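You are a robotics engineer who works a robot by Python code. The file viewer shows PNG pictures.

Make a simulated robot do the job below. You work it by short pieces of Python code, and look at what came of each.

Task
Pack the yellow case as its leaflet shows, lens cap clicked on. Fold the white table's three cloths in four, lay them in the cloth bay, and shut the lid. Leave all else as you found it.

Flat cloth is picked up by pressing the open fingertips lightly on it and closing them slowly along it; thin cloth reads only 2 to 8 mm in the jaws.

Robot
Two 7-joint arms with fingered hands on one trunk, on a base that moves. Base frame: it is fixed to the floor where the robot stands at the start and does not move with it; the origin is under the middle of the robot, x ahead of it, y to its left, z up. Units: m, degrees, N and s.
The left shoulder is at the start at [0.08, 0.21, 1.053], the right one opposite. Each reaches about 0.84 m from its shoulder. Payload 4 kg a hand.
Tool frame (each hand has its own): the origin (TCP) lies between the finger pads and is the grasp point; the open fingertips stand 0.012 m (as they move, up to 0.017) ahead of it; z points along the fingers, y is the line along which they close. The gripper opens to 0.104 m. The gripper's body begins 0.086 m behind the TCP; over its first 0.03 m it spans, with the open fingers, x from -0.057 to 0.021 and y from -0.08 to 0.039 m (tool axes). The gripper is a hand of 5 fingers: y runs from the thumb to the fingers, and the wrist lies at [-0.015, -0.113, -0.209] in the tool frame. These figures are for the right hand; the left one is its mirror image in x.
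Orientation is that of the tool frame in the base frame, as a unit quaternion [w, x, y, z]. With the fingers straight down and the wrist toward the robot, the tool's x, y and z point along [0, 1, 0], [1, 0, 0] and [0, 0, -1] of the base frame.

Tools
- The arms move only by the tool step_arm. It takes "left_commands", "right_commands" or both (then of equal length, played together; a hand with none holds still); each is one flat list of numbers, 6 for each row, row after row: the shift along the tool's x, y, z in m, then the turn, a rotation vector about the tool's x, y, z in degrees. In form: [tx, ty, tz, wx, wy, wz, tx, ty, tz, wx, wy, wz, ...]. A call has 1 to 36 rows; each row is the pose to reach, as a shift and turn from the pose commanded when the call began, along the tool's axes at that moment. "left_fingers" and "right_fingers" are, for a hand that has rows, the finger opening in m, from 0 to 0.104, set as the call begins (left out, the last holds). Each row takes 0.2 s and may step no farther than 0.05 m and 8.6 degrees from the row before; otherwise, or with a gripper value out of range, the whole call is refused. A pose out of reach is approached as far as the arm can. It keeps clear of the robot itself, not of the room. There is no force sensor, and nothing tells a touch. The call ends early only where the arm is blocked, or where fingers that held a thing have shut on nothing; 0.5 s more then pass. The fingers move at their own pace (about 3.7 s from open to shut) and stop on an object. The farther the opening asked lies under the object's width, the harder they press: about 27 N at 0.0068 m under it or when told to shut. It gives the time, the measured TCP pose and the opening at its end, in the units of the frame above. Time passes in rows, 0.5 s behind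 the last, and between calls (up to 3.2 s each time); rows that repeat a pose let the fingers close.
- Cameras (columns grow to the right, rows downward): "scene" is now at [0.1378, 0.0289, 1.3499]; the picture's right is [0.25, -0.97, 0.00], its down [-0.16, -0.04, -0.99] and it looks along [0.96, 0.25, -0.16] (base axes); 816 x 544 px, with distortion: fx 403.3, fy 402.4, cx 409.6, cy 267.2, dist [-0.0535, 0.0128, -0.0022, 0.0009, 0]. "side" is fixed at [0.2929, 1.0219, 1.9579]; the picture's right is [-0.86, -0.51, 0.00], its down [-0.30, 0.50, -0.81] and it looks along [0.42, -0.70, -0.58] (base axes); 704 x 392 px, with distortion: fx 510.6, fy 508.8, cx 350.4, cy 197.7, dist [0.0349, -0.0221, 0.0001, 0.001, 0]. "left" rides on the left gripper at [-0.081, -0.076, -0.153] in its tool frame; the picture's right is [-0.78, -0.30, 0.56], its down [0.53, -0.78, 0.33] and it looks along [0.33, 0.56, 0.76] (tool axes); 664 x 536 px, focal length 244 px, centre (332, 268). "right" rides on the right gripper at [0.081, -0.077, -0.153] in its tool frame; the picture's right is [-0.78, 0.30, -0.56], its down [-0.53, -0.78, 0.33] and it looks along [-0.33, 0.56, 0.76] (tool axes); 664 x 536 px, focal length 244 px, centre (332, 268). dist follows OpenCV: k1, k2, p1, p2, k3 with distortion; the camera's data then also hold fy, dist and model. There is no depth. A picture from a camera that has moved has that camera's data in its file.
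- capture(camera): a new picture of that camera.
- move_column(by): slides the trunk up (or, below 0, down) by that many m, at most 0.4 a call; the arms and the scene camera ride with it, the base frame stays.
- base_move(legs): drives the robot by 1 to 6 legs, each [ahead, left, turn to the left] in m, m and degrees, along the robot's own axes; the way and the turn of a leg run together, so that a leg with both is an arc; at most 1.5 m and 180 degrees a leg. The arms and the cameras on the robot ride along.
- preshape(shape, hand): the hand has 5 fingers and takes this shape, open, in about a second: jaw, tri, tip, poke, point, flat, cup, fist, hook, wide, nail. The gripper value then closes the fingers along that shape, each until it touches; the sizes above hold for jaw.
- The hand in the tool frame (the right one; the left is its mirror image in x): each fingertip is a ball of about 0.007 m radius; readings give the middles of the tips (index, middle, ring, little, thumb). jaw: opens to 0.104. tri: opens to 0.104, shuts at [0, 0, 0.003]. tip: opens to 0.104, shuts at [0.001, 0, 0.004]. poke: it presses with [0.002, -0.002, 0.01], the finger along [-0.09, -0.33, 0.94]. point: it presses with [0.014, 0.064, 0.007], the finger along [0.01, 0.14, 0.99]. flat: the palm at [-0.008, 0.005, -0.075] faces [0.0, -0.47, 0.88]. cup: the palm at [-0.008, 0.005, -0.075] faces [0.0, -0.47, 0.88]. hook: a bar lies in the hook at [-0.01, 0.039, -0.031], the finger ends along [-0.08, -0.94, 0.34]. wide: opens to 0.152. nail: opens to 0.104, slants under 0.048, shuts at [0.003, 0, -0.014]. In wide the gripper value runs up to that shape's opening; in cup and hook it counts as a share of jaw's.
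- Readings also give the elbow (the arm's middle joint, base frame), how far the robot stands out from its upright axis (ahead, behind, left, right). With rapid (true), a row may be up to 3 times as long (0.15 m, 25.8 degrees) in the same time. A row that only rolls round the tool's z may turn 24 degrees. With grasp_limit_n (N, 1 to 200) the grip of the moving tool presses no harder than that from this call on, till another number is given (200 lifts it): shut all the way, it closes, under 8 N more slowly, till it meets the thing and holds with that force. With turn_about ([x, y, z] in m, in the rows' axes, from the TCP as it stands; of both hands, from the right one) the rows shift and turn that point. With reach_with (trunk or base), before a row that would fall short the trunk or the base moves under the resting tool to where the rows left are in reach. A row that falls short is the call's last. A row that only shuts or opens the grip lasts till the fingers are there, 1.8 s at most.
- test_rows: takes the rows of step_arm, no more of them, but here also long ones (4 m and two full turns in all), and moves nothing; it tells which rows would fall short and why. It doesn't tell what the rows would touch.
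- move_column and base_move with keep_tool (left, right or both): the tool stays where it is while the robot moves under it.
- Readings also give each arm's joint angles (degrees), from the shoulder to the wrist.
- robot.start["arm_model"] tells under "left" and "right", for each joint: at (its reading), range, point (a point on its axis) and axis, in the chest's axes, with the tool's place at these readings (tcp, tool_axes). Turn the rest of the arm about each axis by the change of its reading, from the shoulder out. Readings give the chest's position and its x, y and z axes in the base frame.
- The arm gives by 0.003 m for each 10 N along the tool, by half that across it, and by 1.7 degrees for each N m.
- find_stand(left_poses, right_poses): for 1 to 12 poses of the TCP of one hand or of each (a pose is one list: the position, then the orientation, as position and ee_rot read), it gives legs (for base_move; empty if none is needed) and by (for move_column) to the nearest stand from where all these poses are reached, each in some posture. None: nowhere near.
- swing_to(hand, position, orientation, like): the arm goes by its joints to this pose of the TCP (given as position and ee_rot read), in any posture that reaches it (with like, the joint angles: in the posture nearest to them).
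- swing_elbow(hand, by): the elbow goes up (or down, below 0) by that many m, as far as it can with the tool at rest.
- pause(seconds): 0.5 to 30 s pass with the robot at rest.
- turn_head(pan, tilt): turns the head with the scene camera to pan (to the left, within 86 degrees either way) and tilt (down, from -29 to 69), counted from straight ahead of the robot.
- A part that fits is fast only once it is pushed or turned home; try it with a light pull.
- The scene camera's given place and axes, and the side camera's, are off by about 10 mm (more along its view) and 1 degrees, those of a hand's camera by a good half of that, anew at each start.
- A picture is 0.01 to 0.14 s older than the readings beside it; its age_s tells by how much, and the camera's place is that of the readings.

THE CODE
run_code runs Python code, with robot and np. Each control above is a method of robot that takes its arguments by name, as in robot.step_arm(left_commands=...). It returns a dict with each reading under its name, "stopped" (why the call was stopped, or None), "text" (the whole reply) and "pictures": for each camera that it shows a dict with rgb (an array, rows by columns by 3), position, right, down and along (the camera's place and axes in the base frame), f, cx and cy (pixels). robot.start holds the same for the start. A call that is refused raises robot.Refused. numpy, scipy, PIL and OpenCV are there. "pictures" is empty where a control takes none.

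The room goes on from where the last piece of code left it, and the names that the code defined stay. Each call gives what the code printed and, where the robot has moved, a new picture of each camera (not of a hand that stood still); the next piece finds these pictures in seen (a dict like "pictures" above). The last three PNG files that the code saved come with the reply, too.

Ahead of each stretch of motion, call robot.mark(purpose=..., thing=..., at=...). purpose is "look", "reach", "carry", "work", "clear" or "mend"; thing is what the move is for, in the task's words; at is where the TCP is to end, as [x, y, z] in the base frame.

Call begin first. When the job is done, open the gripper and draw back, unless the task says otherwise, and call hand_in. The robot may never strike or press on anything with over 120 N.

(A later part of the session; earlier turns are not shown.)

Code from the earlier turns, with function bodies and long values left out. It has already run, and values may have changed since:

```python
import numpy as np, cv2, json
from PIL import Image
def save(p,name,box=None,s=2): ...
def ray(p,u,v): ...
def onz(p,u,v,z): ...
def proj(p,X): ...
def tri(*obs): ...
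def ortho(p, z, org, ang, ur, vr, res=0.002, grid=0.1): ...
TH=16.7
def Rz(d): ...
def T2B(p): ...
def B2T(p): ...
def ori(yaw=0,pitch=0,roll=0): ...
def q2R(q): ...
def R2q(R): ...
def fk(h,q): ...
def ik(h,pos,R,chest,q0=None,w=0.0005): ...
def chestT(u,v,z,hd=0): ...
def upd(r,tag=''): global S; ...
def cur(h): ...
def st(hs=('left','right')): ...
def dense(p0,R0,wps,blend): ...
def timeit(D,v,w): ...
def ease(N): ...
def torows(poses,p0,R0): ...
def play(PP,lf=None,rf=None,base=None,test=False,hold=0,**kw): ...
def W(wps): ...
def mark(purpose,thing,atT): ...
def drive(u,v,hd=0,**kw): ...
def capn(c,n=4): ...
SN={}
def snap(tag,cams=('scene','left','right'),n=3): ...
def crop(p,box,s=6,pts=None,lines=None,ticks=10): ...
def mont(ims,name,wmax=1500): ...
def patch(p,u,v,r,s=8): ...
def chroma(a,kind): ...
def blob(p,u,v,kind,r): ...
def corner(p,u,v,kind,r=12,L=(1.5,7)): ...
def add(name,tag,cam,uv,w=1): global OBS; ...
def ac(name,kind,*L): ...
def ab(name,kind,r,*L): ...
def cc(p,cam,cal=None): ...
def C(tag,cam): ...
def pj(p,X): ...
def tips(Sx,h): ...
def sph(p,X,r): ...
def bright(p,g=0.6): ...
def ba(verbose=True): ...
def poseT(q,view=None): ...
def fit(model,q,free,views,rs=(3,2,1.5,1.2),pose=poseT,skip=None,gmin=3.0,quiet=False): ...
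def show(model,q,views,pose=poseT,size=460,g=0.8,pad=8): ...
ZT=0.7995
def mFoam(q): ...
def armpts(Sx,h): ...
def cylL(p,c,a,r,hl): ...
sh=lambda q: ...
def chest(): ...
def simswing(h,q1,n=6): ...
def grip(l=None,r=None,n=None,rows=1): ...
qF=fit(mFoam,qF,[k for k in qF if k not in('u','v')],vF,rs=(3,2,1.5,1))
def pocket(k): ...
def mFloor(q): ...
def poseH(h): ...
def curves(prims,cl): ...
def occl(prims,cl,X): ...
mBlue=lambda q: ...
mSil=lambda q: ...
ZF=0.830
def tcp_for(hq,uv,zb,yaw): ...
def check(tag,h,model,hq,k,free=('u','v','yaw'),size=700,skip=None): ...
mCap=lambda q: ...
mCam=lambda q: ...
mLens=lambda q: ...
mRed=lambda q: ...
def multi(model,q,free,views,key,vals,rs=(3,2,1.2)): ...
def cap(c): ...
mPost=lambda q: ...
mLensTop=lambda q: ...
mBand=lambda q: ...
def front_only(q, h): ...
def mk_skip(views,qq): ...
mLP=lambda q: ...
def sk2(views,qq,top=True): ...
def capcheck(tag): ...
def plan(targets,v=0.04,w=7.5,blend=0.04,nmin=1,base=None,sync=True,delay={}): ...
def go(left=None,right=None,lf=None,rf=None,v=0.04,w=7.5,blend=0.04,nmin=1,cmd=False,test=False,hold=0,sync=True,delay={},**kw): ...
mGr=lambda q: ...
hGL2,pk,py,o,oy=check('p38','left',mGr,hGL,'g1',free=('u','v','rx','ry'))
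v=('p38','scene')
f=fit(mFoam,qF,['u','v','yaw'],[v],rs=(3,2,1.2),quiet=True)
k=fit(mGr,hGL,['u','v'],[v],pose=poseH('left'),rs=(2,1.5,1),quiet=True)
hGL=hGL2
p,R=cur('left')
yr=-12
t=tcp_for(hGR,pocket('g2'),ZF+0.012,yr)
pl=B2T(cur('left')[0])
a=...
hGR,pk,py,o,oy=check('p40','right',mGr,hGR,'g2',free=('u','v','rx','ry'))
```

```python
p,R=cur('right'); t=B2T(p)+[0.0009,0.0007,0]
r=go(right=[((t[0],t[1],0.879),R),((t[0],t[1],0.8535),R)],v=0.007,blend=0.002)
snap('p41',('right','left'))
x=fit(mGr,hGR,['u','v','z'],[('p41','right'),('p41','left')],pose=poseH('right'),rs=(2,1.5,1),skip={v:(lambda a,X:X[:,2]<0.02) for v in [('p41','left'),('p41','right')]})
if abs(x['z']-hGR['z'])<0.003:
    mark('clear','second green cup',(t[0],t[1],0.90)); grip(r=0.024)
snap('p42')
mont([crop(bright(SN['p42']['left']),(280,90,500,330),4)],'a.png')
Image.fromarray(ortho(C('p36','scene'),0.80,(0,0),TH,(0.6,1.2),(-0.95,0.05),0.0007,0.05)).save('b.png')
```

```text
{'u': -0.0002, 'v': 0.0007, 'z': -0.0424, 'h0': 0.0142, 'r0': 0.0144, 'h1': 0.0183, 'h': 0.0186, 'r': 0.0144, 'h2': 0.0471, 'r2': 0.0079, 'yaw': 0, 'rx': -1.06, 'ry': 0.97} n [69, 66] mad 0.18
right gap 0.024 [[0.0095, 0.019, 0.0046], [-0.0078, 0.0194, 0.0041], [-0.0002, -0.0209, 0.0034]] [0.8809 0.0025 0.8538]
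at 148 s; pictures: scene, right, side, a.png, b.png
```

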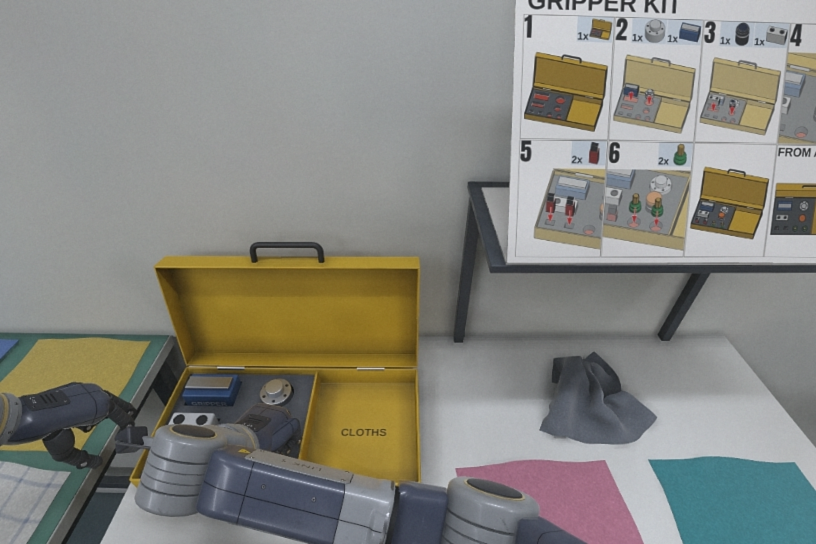

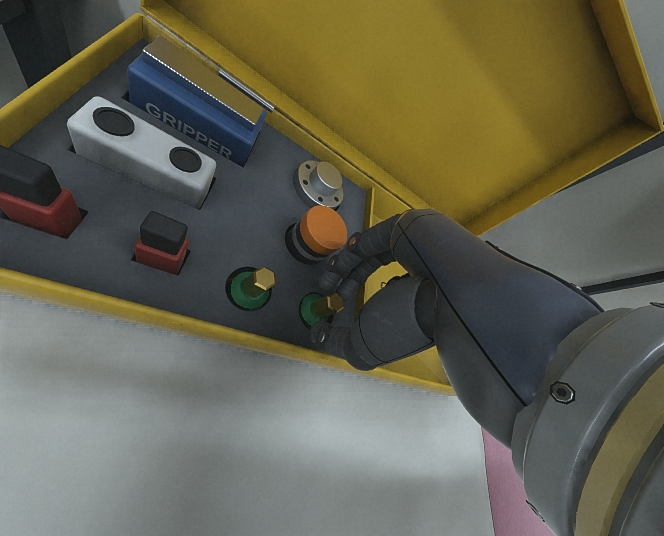

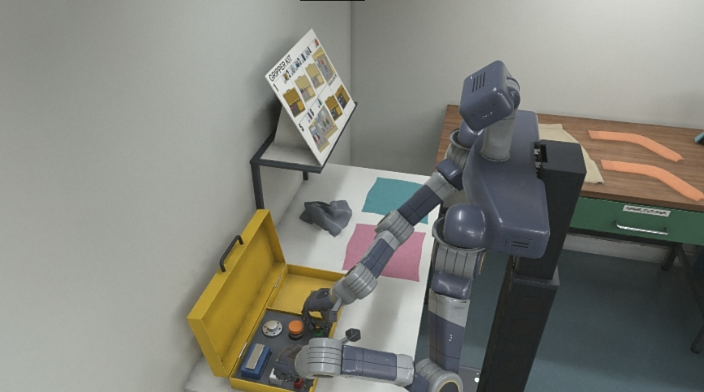

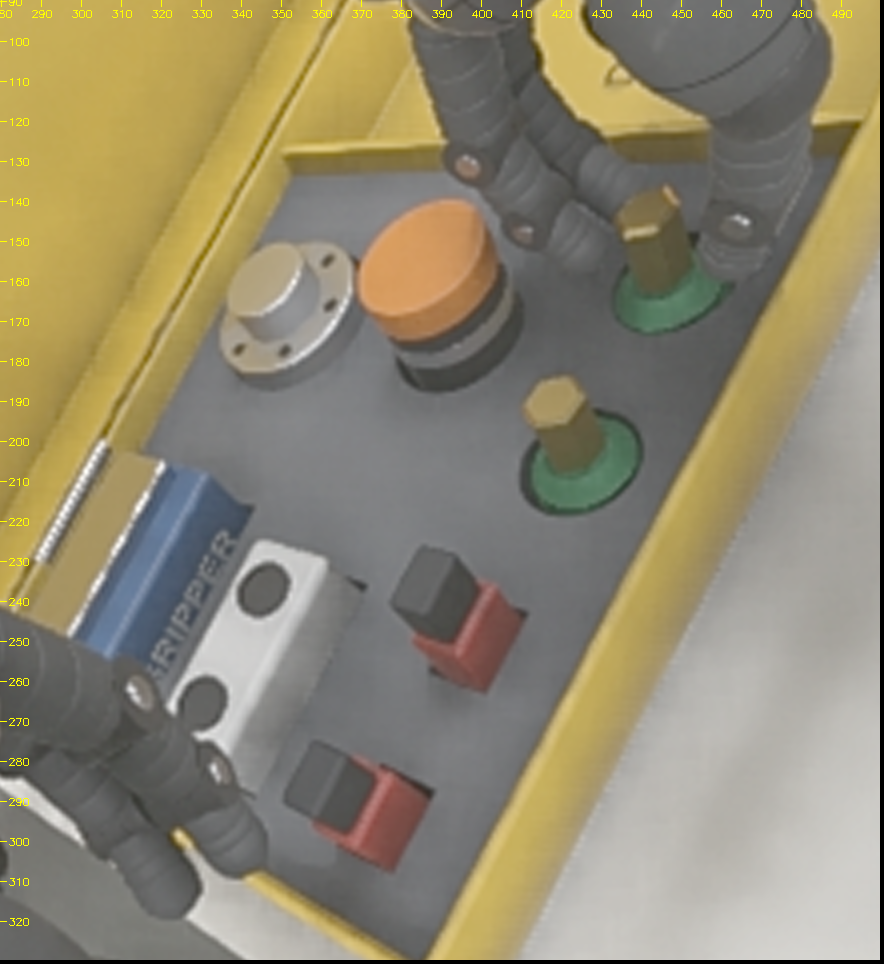

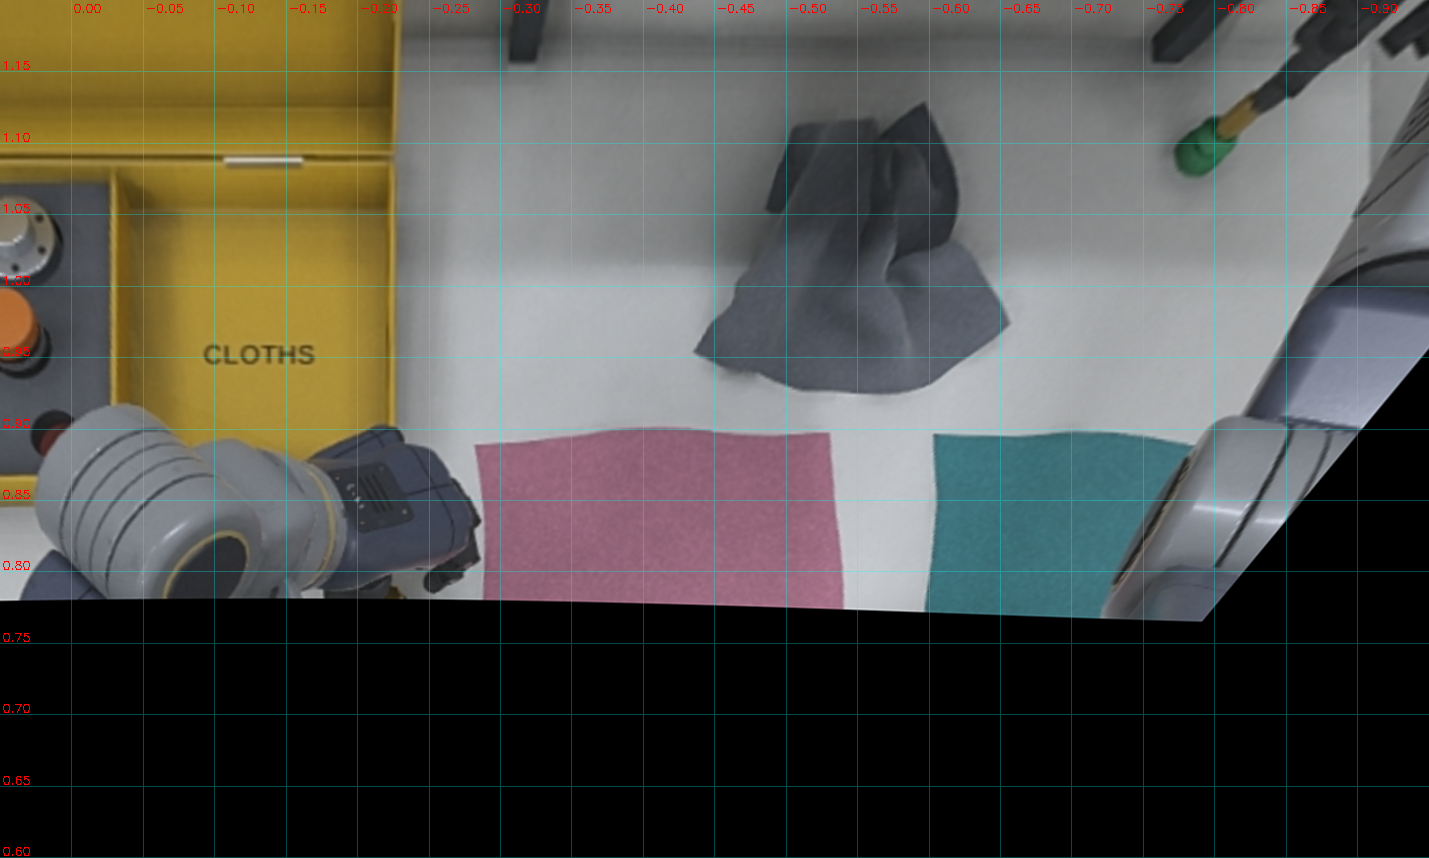

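```python
mCase=lambda q:[('box',0,0,0,q['h'],q['a'],q['b'],0.002),('rect',0,0,0,q['h'],q['a']-2*q['t'],q['b']-2*q['t'])]
vCs=[('p7','scene'),('p20','scene'),('p7','right'),('p14','right'),('p12','right'),('p0','right'),('p38','left'),('p10','left')]
qCs=fit(mCase,dict(u=0.951,v=-0.011,z=ZT,yaw=0,a=0.212,b=0.43,h=0.043,t=0.004),['u','v','a','b','h','t'],vCs,rs=(4,3,2,1.5))
print('u',qCs['u']-qCs['a']/2,qCs['u']+qCs['a']/2,'v',qCs['v']-qCs['b']/2,qCs['v']+qCs['b']/2)
print('bay floor corner',tri((C('p7','right'),227,162),(C('p14','right'),290,168),(C('p38','left'),372,185)))
print('bay floor corner 2',B2T(tri((C('p38','left'),484,72),(C('p14','left'),453,117),(C('p18','right'),68,100))[0]))
print('divider top',B2T(tri((C('p7','right'),231,143),(C('p14','right'),299,147),(C('p38','left'),357,169))[0]))
def best(h,p,R,ch):
    out=[]
    for q3 in (-20,-50,-80):
        q,e,ew=ik(h,T2B(p),R,ch,np.array([30,40,q3,90,15,-70,0.]),w=0.002); out.append((e,abs(q[5]),q,ew))
    return min(out,key=lambda x:(round(x[0],3),x[1]))
for su,sv,cz in ((0.30,-0.45,1.2),(0.33,-0.45,1.28)):
  ch=chestT(su,sv,cz); print(su,sv,cz)
  for h,p,R in (('left',(0.763,-0.305,0.95),ori(-10)),('right',(0.77,-0.515,0.95),ori(10)),('left',(0.77,-0.62,0.812),ori(-10)),('left',(0.77,-0.62,0.95),ori(-10)),('right',(0.76,-0.83,0.95),ori(10)),('left',(0.83,-0.41,0.812),ori(-90)),('left',(0.83,-0.41,0.97),ori(-90)),('left',(1.02,-0.125,0.94),ori(0)),('left',(1.0,-0.125,0.83),ori(0)),('left',(0.9,-0.125,0.83),ori(0,20)),('left',(0.97,-0.45,0.812),ori(-10)),('right',(0.98,-0.64,0.812),ori(10))):
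    e,_,q,ew=best(h,p,R,ch); print(h,p,e,q)
```

```text
{'u': 0.9502, 'v': -0.0108, 'z': 0.7995, 'yaw': 0, 'a': 0.2106, 'b': 0.4285, 'h': 0.0458, 't': 0.0024} n [93, 100, 56, 58, 93, 77, 71, 88] mad 0.3
u 0.844954401744008 1.0555276719856765 v -0.22501807880895658 0.20347491341743795
bay floor corner (array([1.0189, 0.2599, 0.8022]), [0.0027, 0.0019, 0.0035])
bay floor corner 2 [ 1.036  -0.2087  0.8185]
divider top [ 1.0474 -0.0408  0.8397]
0.3 -0.45 1.2
left (0.763, -0.305, 0.95) 0.0 [ 42.  38. -59. 117.  24. -96.  24.]
right (0.77, -0.515, 0.95) 0.0 [ 24.  42. -59. 111.  19. -98.  37.]
left (0.77, -0.62, 0.812) 0.0 [-19.  48. -62.  66.   8. -76.  67.]
left (0.77, -0.62, 0.95) 0.0 [-20.  60. -56.  76.  16. -94.  61.]
right (0.76, -0.83, 0.95) 0.0 [ 73.  42. -49. 103.  49. -91. -13.]
left (0.83, -0.41, 0.812) 0.0 [ 18.  48. -53.  58.  71. -77. -68.]
left (0.83, -0.41, 0.97) 0.0 [ 18.  62. -47.  69.  76. -92. -53.]
left (1.02, -0.125, 0.94) 0.0 [ 29.  70. -48.  41.  44. -62.   0.]
left (1.0, -0.125, 0.83) 0.0 [ 31.  59. -52.  40.  43. -50.  -1.]
left (0.9, -0.125, 0.83) 0.0 [ 63.  30. -62.  82.  28. -40.  -2.]
left (0.97, -0.45, 0.812) 0.0 [ -1.  58. -58.  43.  27. -53.  33.]
right (0.98, -0.64, 0.812) 0.0 [ 24.  54. -56.  51.  37. -52.   8.]
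0.33 -0.45 1.28
left (0.763, -0.305, 0.95) 0.0 [ 58.  13. -71. 118.   8. -85.   9.]
right (0.77, -0.515, 0.95) 0.0 [ 11.  13. -39. 112.  -4. -87.  19.]
left (0.77, -0.62, 0.812) 0.0 [-31.  33. -40.  60. -12. -67.  63.]
left (0.77, -0.62, 0.95) 0.0 [-19.  50. -61.  77.   9. -88.  66.]
right (0.76, -0.83, 0.95) 0.0 [ 84.  26. -56. 104.  42. -84. -26.]
left (0.83, -0.41, 0.812) 0.0 [ 20.  40. -57.  56.  69. -69. -75.]
left (0.83, -0.41, 0.97) 0.0 [ 23.  51. -54.  75.  72. -85. -56.]
left (1.02, -0.125, 0.94) 0.0 [ 34.  59. -51.  48.  41. -56.   2.]
left (1.0, -0.125, 0.83) 0.0 [ 33.  51. -55.  39.  42. -41.  -2.]
left (0.9, -0.125, 0.83) 0.0 [ 74.  24. -74.  76.  31. -27. -10.]
left (0.97, -0.45, 0.812) 0.0 [ -1.  50. -61.  40.  21. -44.  39.]
right (0.98, -0.64, 0.812) 0.0 [ 26.  46. -60.  48.  34. -42.   8.]
at 148 s; pictures: none, as the robot has not moved
```

```python
pr=B2T(cur('right')[0])
mark('reach','pink cloth',(0.77,-0.515,0.895))
r=go(right=[(pr+[0,0,0.045],ori(-12),0.02),((0.93,-0.27,0.895),ori(12))],left=[((0.925,-0.05,0.90),ori(-12))],blend=0.02,sync=False,delay={'left':4},lf=0.045,rf=None)
r=drive(0.30,-0.45)
r=upd(robot.turn_head(pan=0,tilt=56))
st(); snap('p43')
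```

```text
right off target by [-0.0003  0.0007 -0.0015]
t 154.6 base T [ 0.2952 -0.4449] 0.3 chest z 1.2026 head [-0.1, 56.0]
left [ 0.7585 -0.2939  0.8995] y [ 0.98  -0.198 -0.001] z [-0.001  0.002 -1.   ] gap 0.0429 tri q [45.8, 23.8, -59.9, 115.0, 16.0, -88.6, 12.2] elb [ 0.44  -0.145  0.924]
right [ 0.7654 -0.5134  0.8935] y [0.976 0.217 0.001] z [ 0.     0.006 -1.   ] gap 0.024 tri q [26.7, 26.4, -57.5, 109.8, 8.6, -88.6, 25.5] elb [ 0.481 -0.727  0.929]
at 155 s; pictures: scene, right, left, side
```

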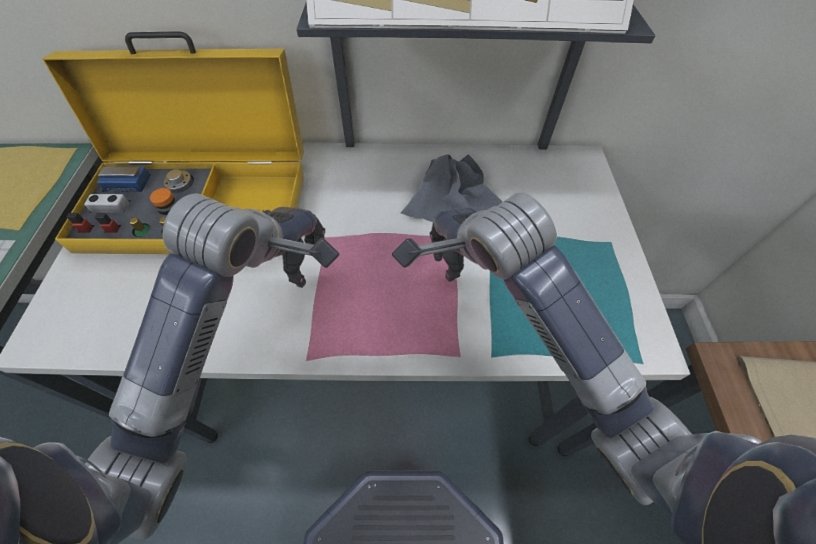

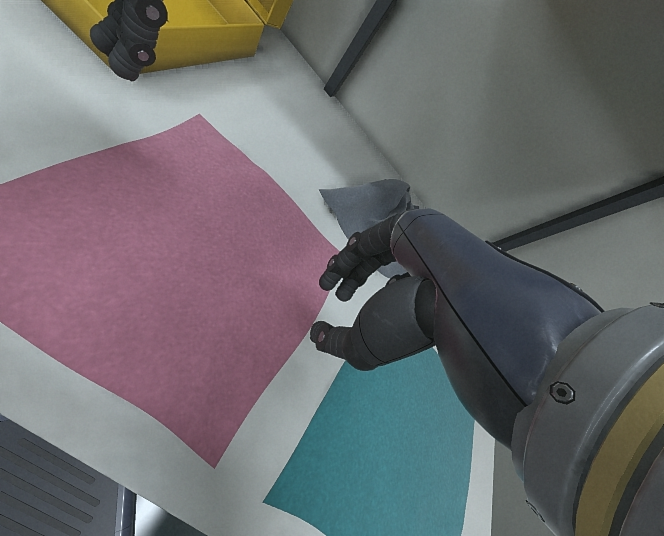

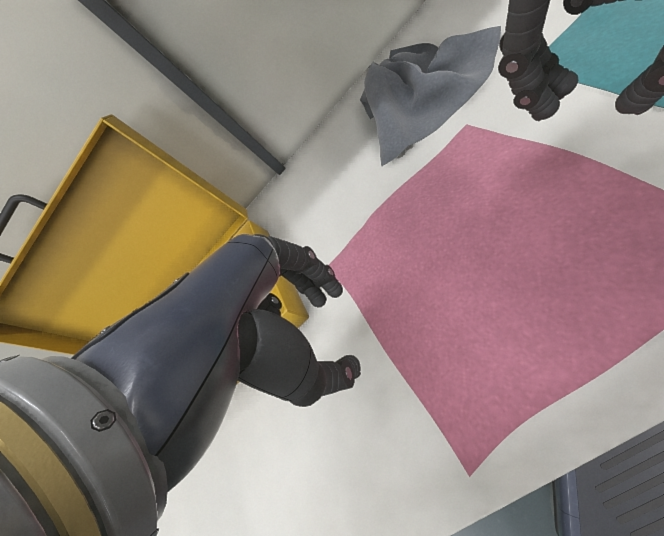

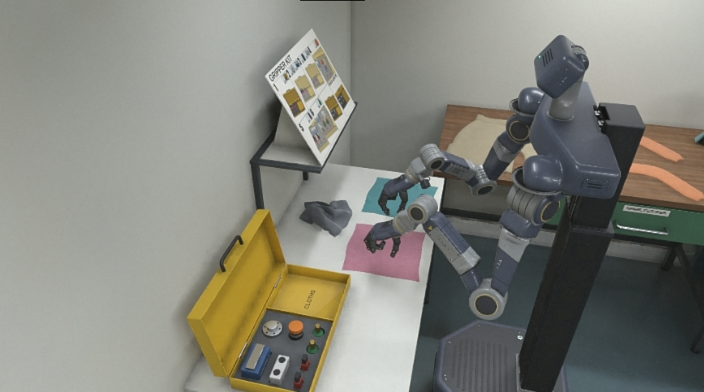

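```python
pL=np.array([0.7640,-0.3135]); pR=np.array([0.7707,-0.5125]); yl,yr=1.9-10,1.9+10
mark('reach','pink cloth',(*pR,0.8118))
r=go(left=[((*pL,0.84),ori(yl),0.025),((*pL,0.8118),ori(yl),0.009)],right=[((*pR,0.84),ori(yr),0.025),((*pR,0.8118),ori(yr),0.009)],lf=0.046,rf=0.046,blend=0.01)
st()
mark('work','pink cloth',(*pR,0.8118))
grip(0,0,15); snap('c1')
mont([crop(bright(SN['c1']['left']),(270,230,450,390),4),crop(bright(SN['c1']['right']),(215,230,395,390),4)],'a.png')
```

```text
t 156.5 base T [ 0.2952 -0.4448] 0.3 chest z 1.2027 head [-0.1, 56.0]
left [ 0.7642 -0.3141  0.8125] y [ 0.99  -0.142  0.   ] z [ 0.  0. -1.] gap 0.045 tri q [48.3, 9.8, -64.2, 105.0, 2.9, -72.5, 10.0] elb [ 0.39  -0.193  0.906]
right [ 0.7705 -0.5118  0.8125] y [0.978 0.21  0.001] z [ 0.     0.006 -1.   ] gap 0.0447 tri q [31.3, 15.5, -60.5, 100.8, 1.3, -73.1, 21.0] elb [ 0.43  -0.708  0.911]
left gap 0.0 [[-0.0105, 0.0032, 0.0036], [0.0092, 0.0045, 0.0038], [-0.0006, -0.0087, 0.0036]] [ 0.7639 -0.3136  0.815 ]
right gap 0.0 [[0.0087, 0.0032, 0.0048], [-0.0082, 0.0067, 0.0049], [-0.0001, -0.0091, 0.004]] [ 0.7712 -0.5118  0.8155]
at 159 s; pictures: scene, right, left, side, a.png
```

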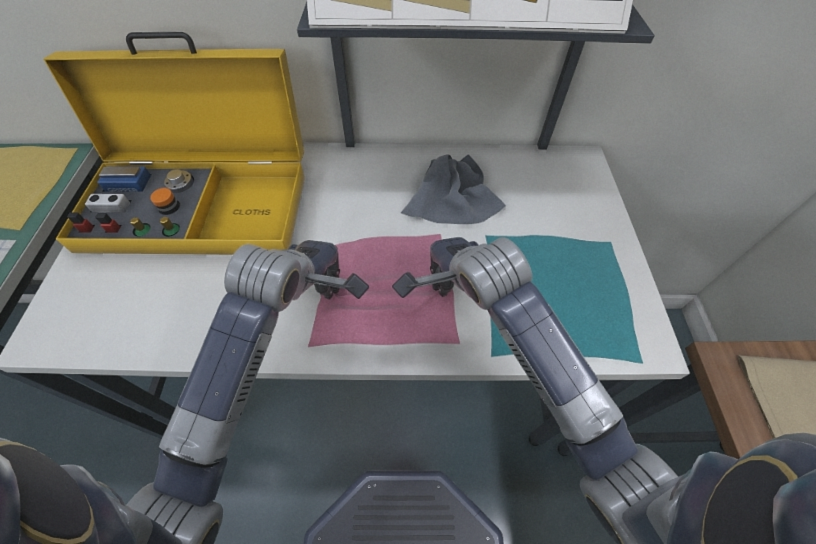

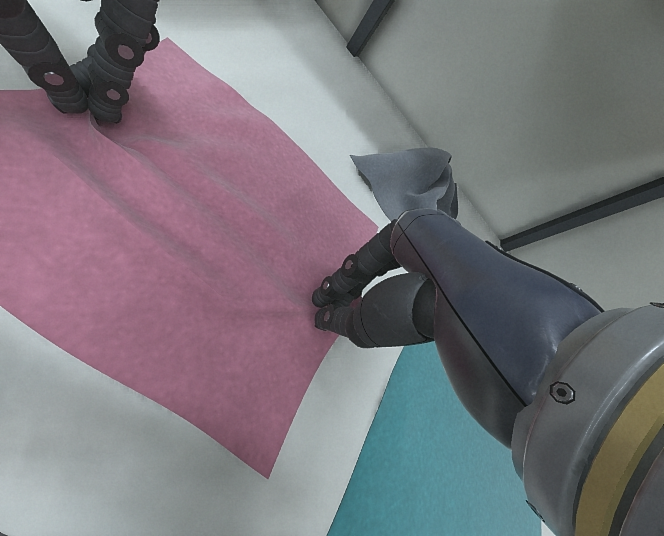

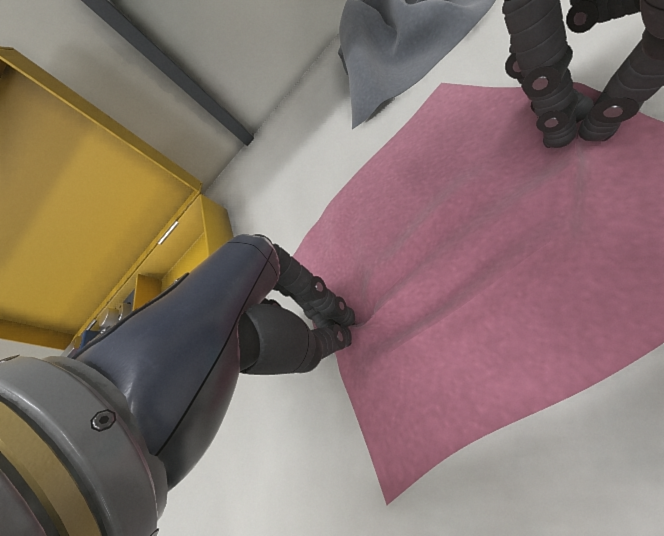

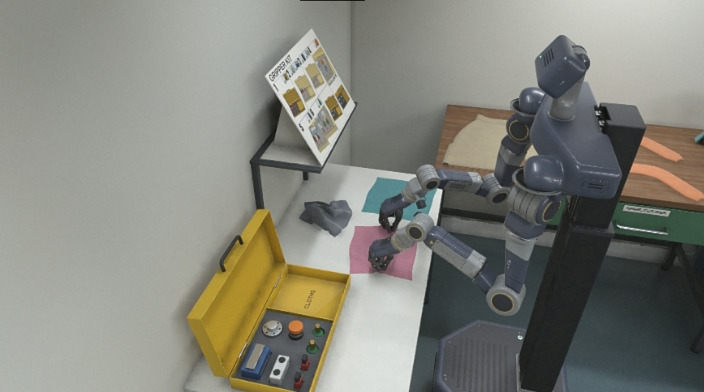

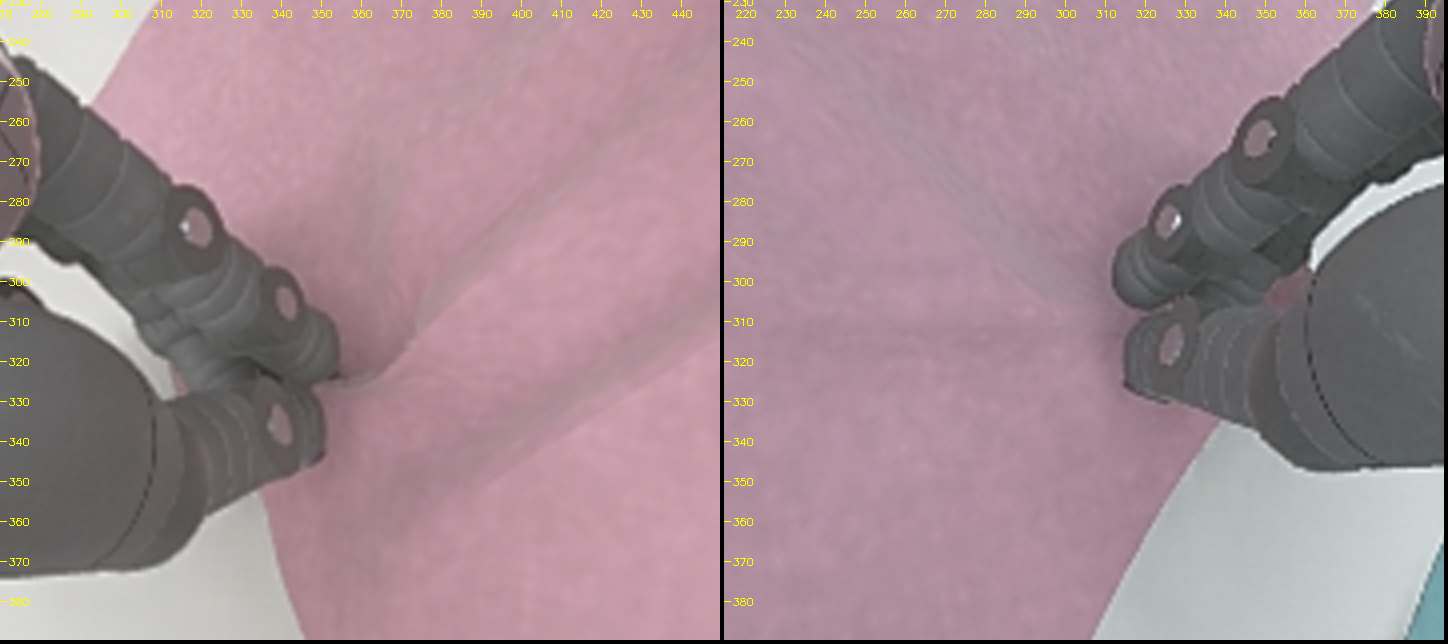

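```python
mark('work','pink cloth',(*pR,0.845))
r=go(left=[((*pL,0.845),ori(yl))],right=[((*pR,0.845),ori(yr))],v=0.008,cmd=True)
st(); snap('c2')
mont([crop(bright(SN['c2']['left']),(270,230,450,390),4),crop(bright(SN['c2']['right']),(215,230,395,390),4)],'a.png')
```

```text
t 161.1 base T [ 0.2952 -0.4449] 0.3 chest z 1.2023 head [-0.1, 56.0]
left [ 0.7638 -0.3136  0.8448] y [ 0.99  -0.142 -0.003] z [-0.003  0.001 -1.   ] gap 0.0 tri q [46.1, 15.6, -64.4, 108.9, 6.0, -79.1, 14.3] elb [ 0.412 -0.172  0.911]
right [ 0.7706 -0.5122  0.8447] y [0.978 0.21  0.001] z [ 0.     0.006 -1.   ] gap 0.0 tri q [28.8, 19.6, -58.8, 104.5, 3.7, -79.4, 22.7] elb [ 0.449 -0.715  0.916]
at 161 s; pictures: scene, right, left, side, a.png
```

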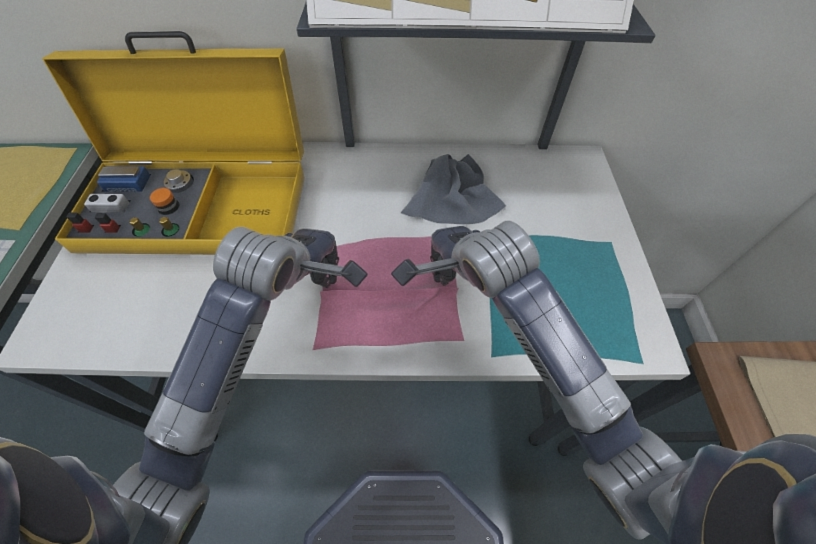

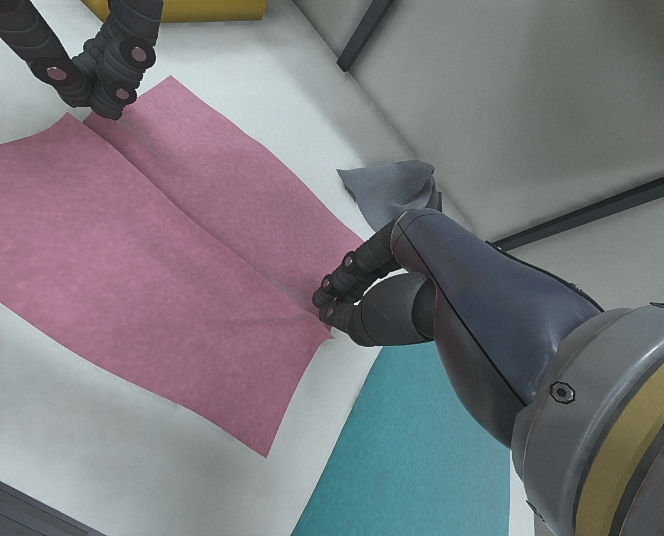

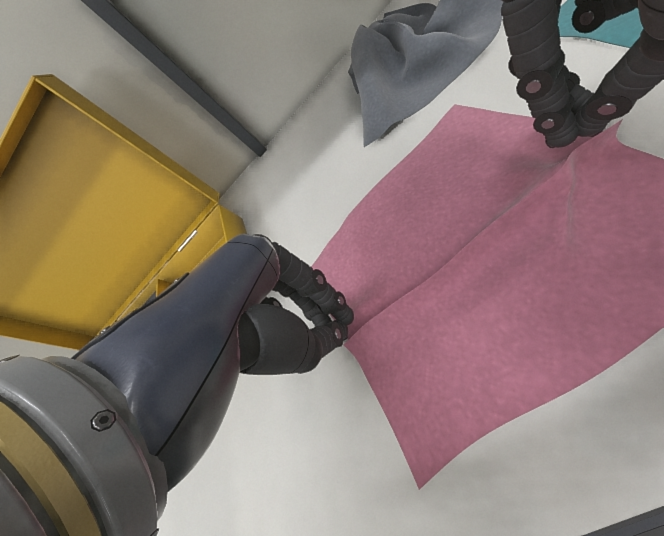

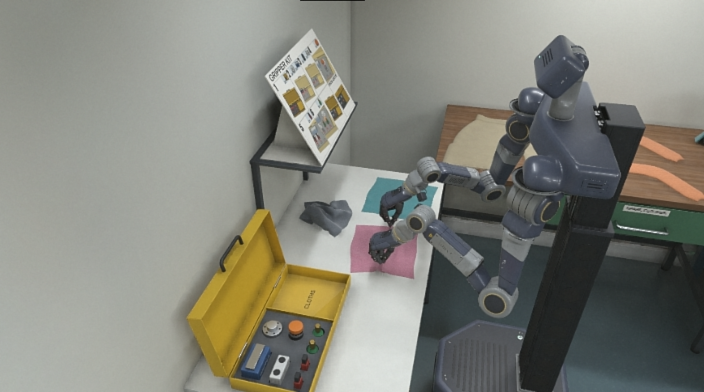

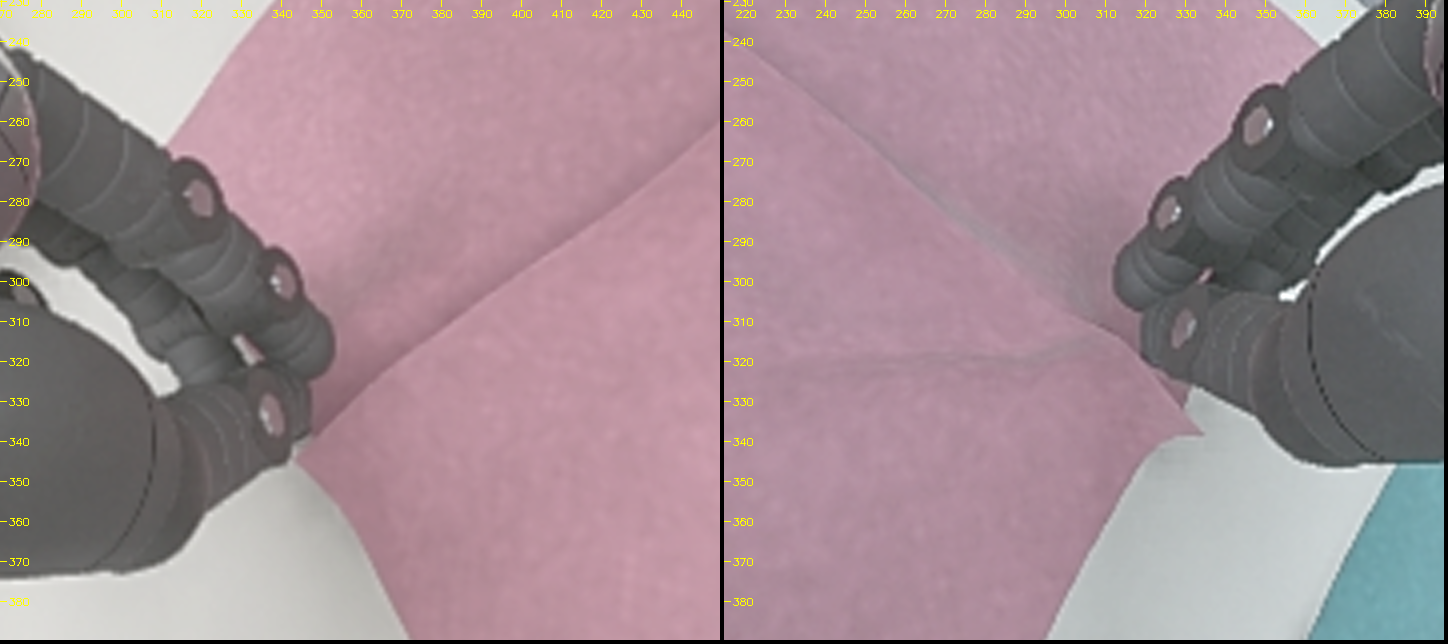

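```python
for nm,a,b in (('left apex',(343.2,344),(68,112)),('right apex',(619,121),(334,338))):
    X,e=tri((C('c2','left'),*a),(C('c2','right'),*b)); print(nm,B2T(X),e)
for tag in('c1','c2'):
    Image.fromarray(np.hstack([ortho(C(tag,c),0.801,(0,0),TH,(0.61,0.93),(-0.57,-0.25),0.00066,0.05) for c in('scene','left','right')])).save(tag+'.png')
mont([crop(bright(SN['c1']['right']),(20,40,200,180),4),crop(bright(SN['c1']['left']),(480,70,660,210),4),crop(bright(SN['c2']['right']),(20,40,200,180),4),crop(bright(SN['c2']['left']),(480,70,660,210),4)],'a.png')
```

```text
left apex [ 0.7589 -0.3     0.815 ] [0.0002, 0.0002]
right apex [ 0.7703 -0.5448  0.8082] [0.0004, 0.0004]
at 161 s; pictures: c1.png, c2.png, a.png
```

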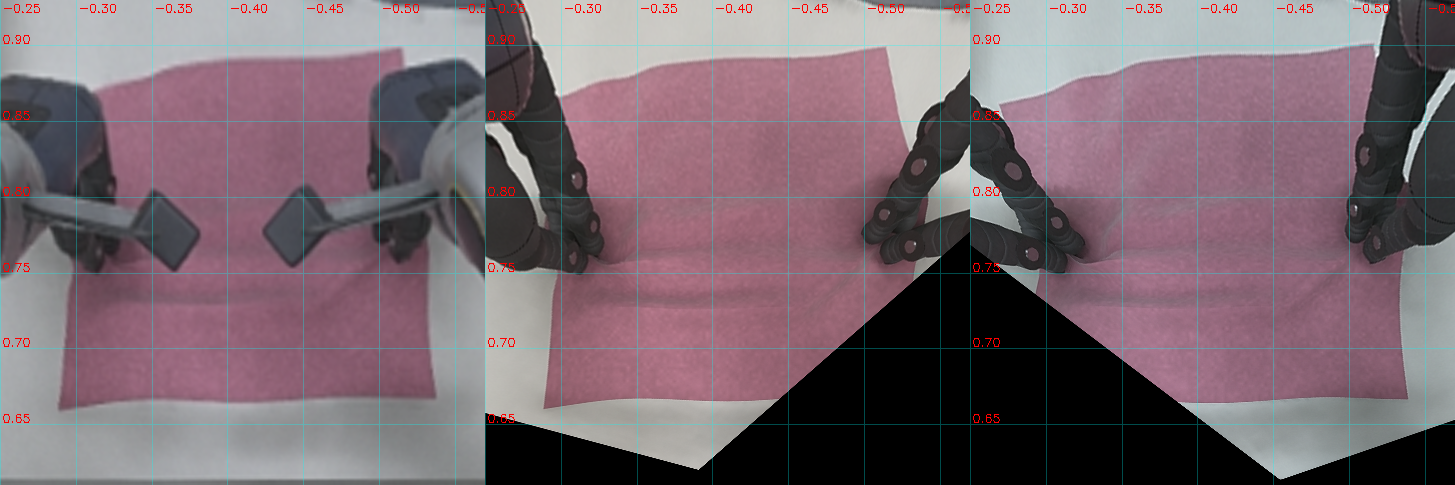

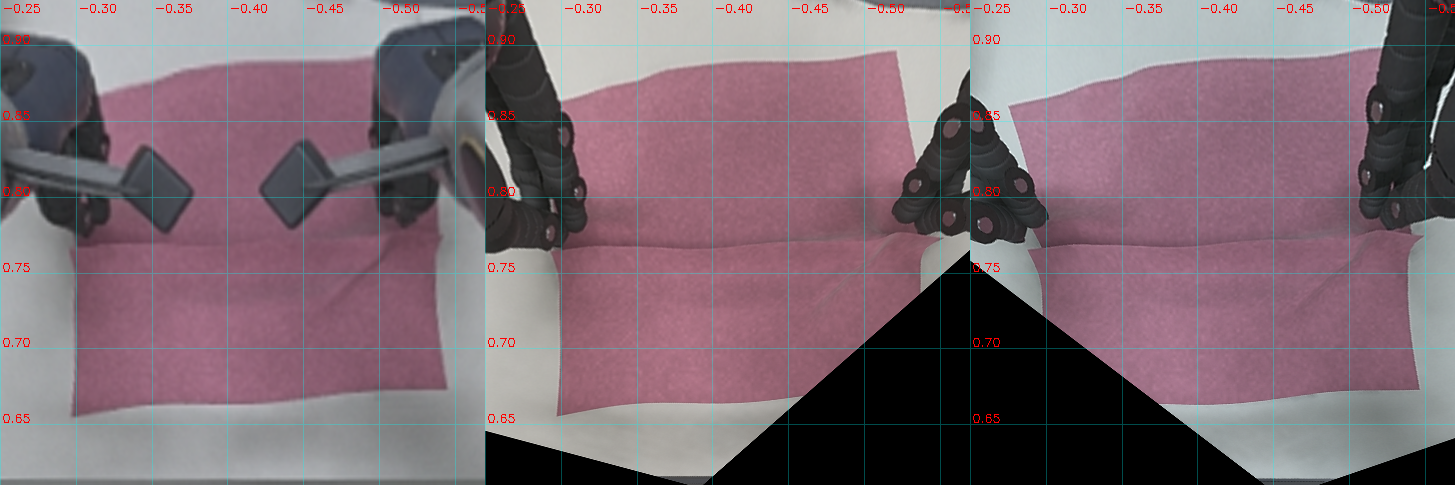

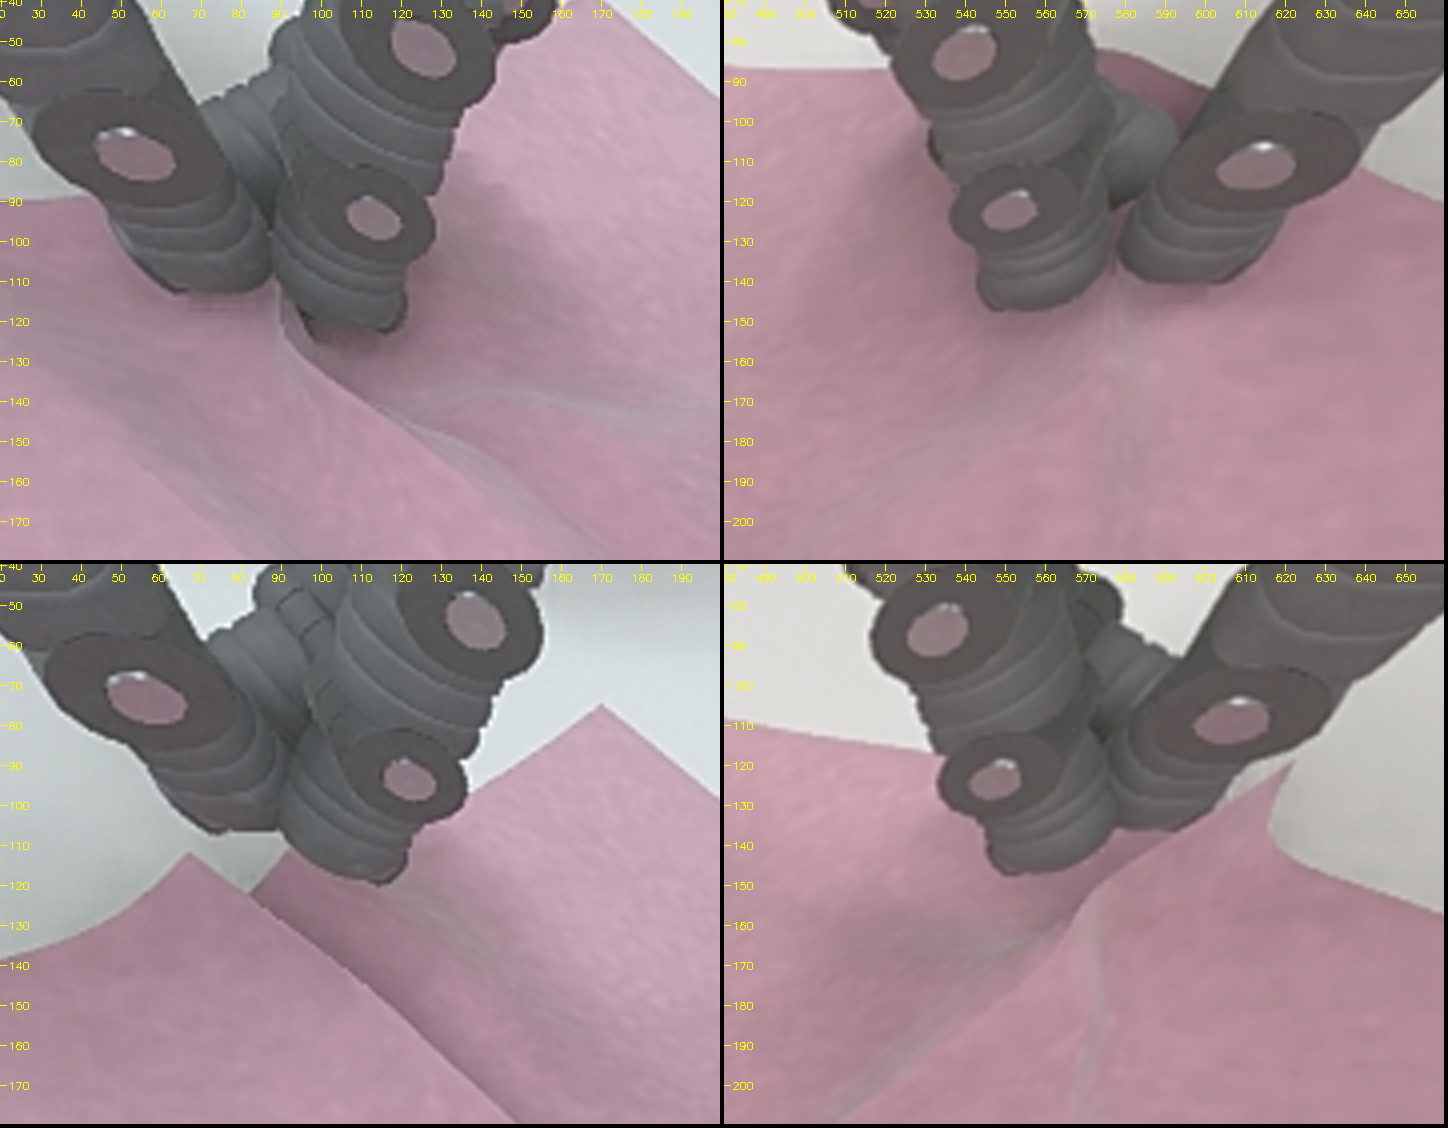

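```python
pL=np.array([0.7615,-0.322]); pR=np.array([0.7825,-0.506]); yl,yr=5-14,5+14
mark('mend','pink cloth',(*pR,0.8105))
r=go(left=[((*pL,0.842),ori(yl)),((*pL,0.8105),ori(yl),0.005)],right=[((*pR,0.842),ori(yr)),((*pR,0.8105),ori(yr),0.005)],lf=0.08,rf=0.08,blend=0.005,v=0.002,nmin=16)
st(); snap('c3',('left','right'))
mark('work','pink cloth',(*pR,0.8105))
grip(0.04,0.04,15); snap('c4',('left','right'))
```

```text
left off target by [-0.      0.0003  0.0018]
right off target by [-0.     -0.0008  0.0017]
t 164.9 base T [ 0.2952 -0.4449] 0.3 chest z 1.203 head [-0.1, 56.0]
left [ 0.7615 -0.3217  0.8123] y [ 0.989 -0.151  0.006] z [ 0.006  0.002 -1.   ] gap 0.0783 tri q [48.4, 9.5, -65.7, 105.2, 2.1, -72.2, 10.9] elb [ 0.389 -0.194  0.906]
right [ 0.7825 -0.5068  0.8122] y [0.948 0.318 0.003] z [ 0.004 -0.004 -1.   ] gap 0.0795 tri q [31.2, 19.5, -61.0, 97.8, 7.7, -70.9, 15.5] elb [ 0.447 -0.719  0.917]
left gap 0.0261 [[-0.0082, 0.0183, 0.0032], [0.0089, 0.0176, 0.0031], [-0.0005, -0.0149, 0.0012]] [ 0.7621 -0.3217  0.8112]
right gap 0.0288 [[0.0078, 0.0174, 0.0018], [-0.0094, 0.0182, 0.0019], [0.0005, -0.0088, -0.0006]] [ 0.7825 -0.5067  0.811 ]
at 167 s; pictures: scene, right, left, side
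```

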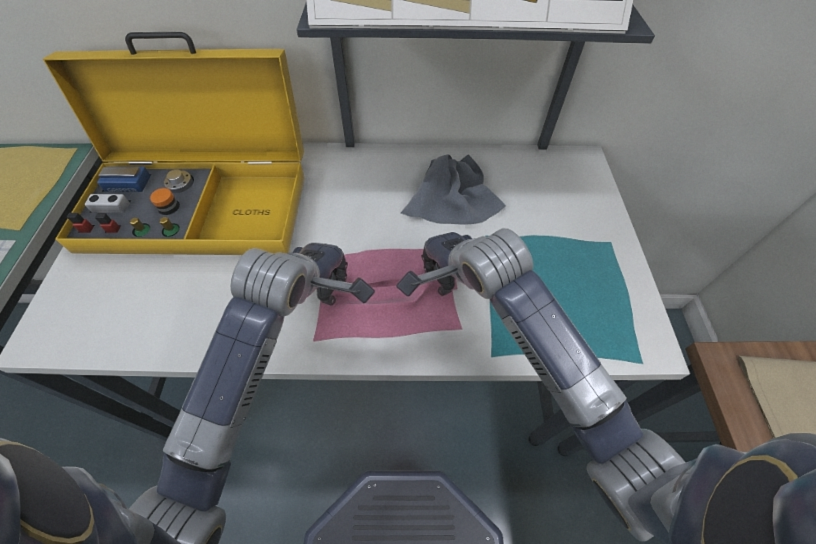

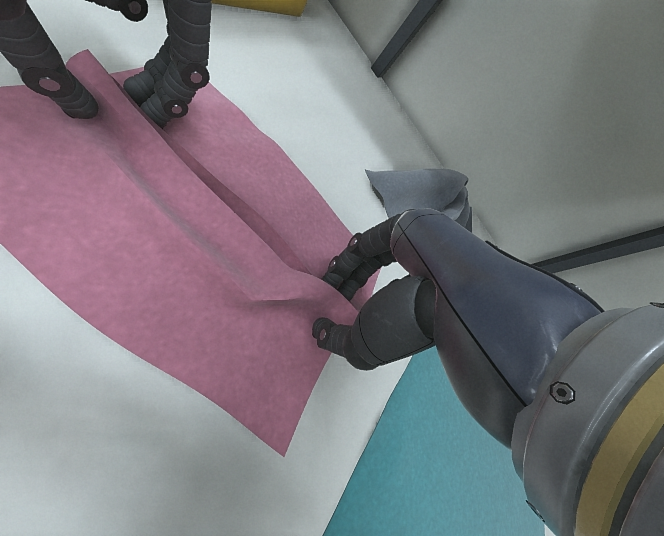

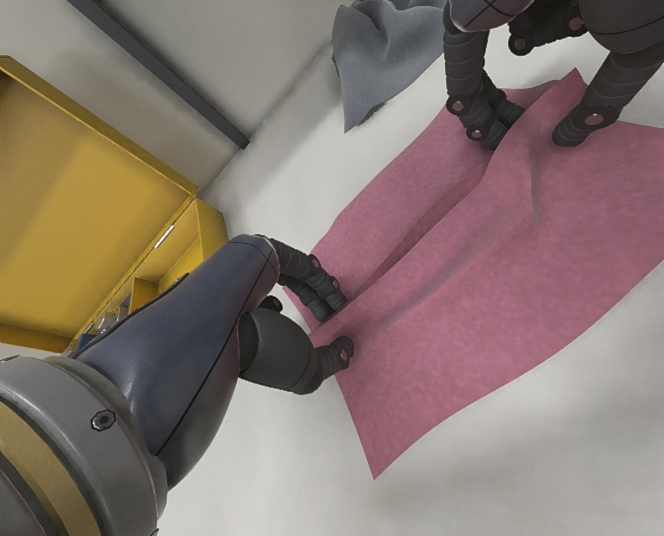

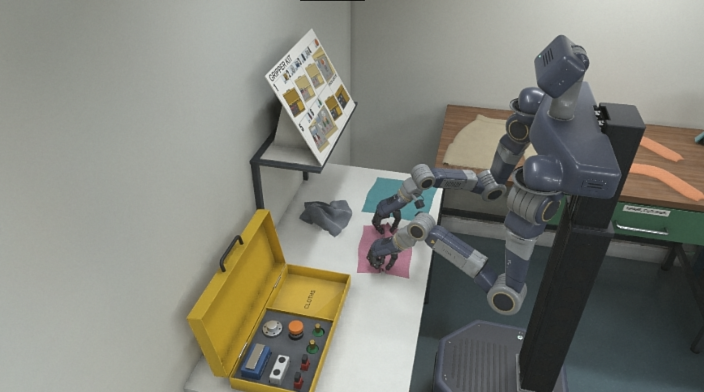

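```python
grip(0,0,15); snap('c5')
mont([crop(bright(SN['c5']['right']),(20,20,220,180),3.6),crop(bright(SN['c5']['left']),(440,40,640,200),3.6)],'a.png')
```

```text
left gap 0.0132 [[-0.0078, 0.01, 0.0017], [0.009, 0.0096, 0.0018], [-0.002, -0.0044, 0.0003]] [ 0.7618 -0.3216  0.8109]
right gap 0.0135 [[0.0076, 0.0113, 0.0032], [-0.0086, 0.0109, 0.0023], [0.001, -0.0042, -0.0013]] [ 0.7824 -0.5066  0.8116]
at 168 s; pictures: scene, right, left, side, a.png
```

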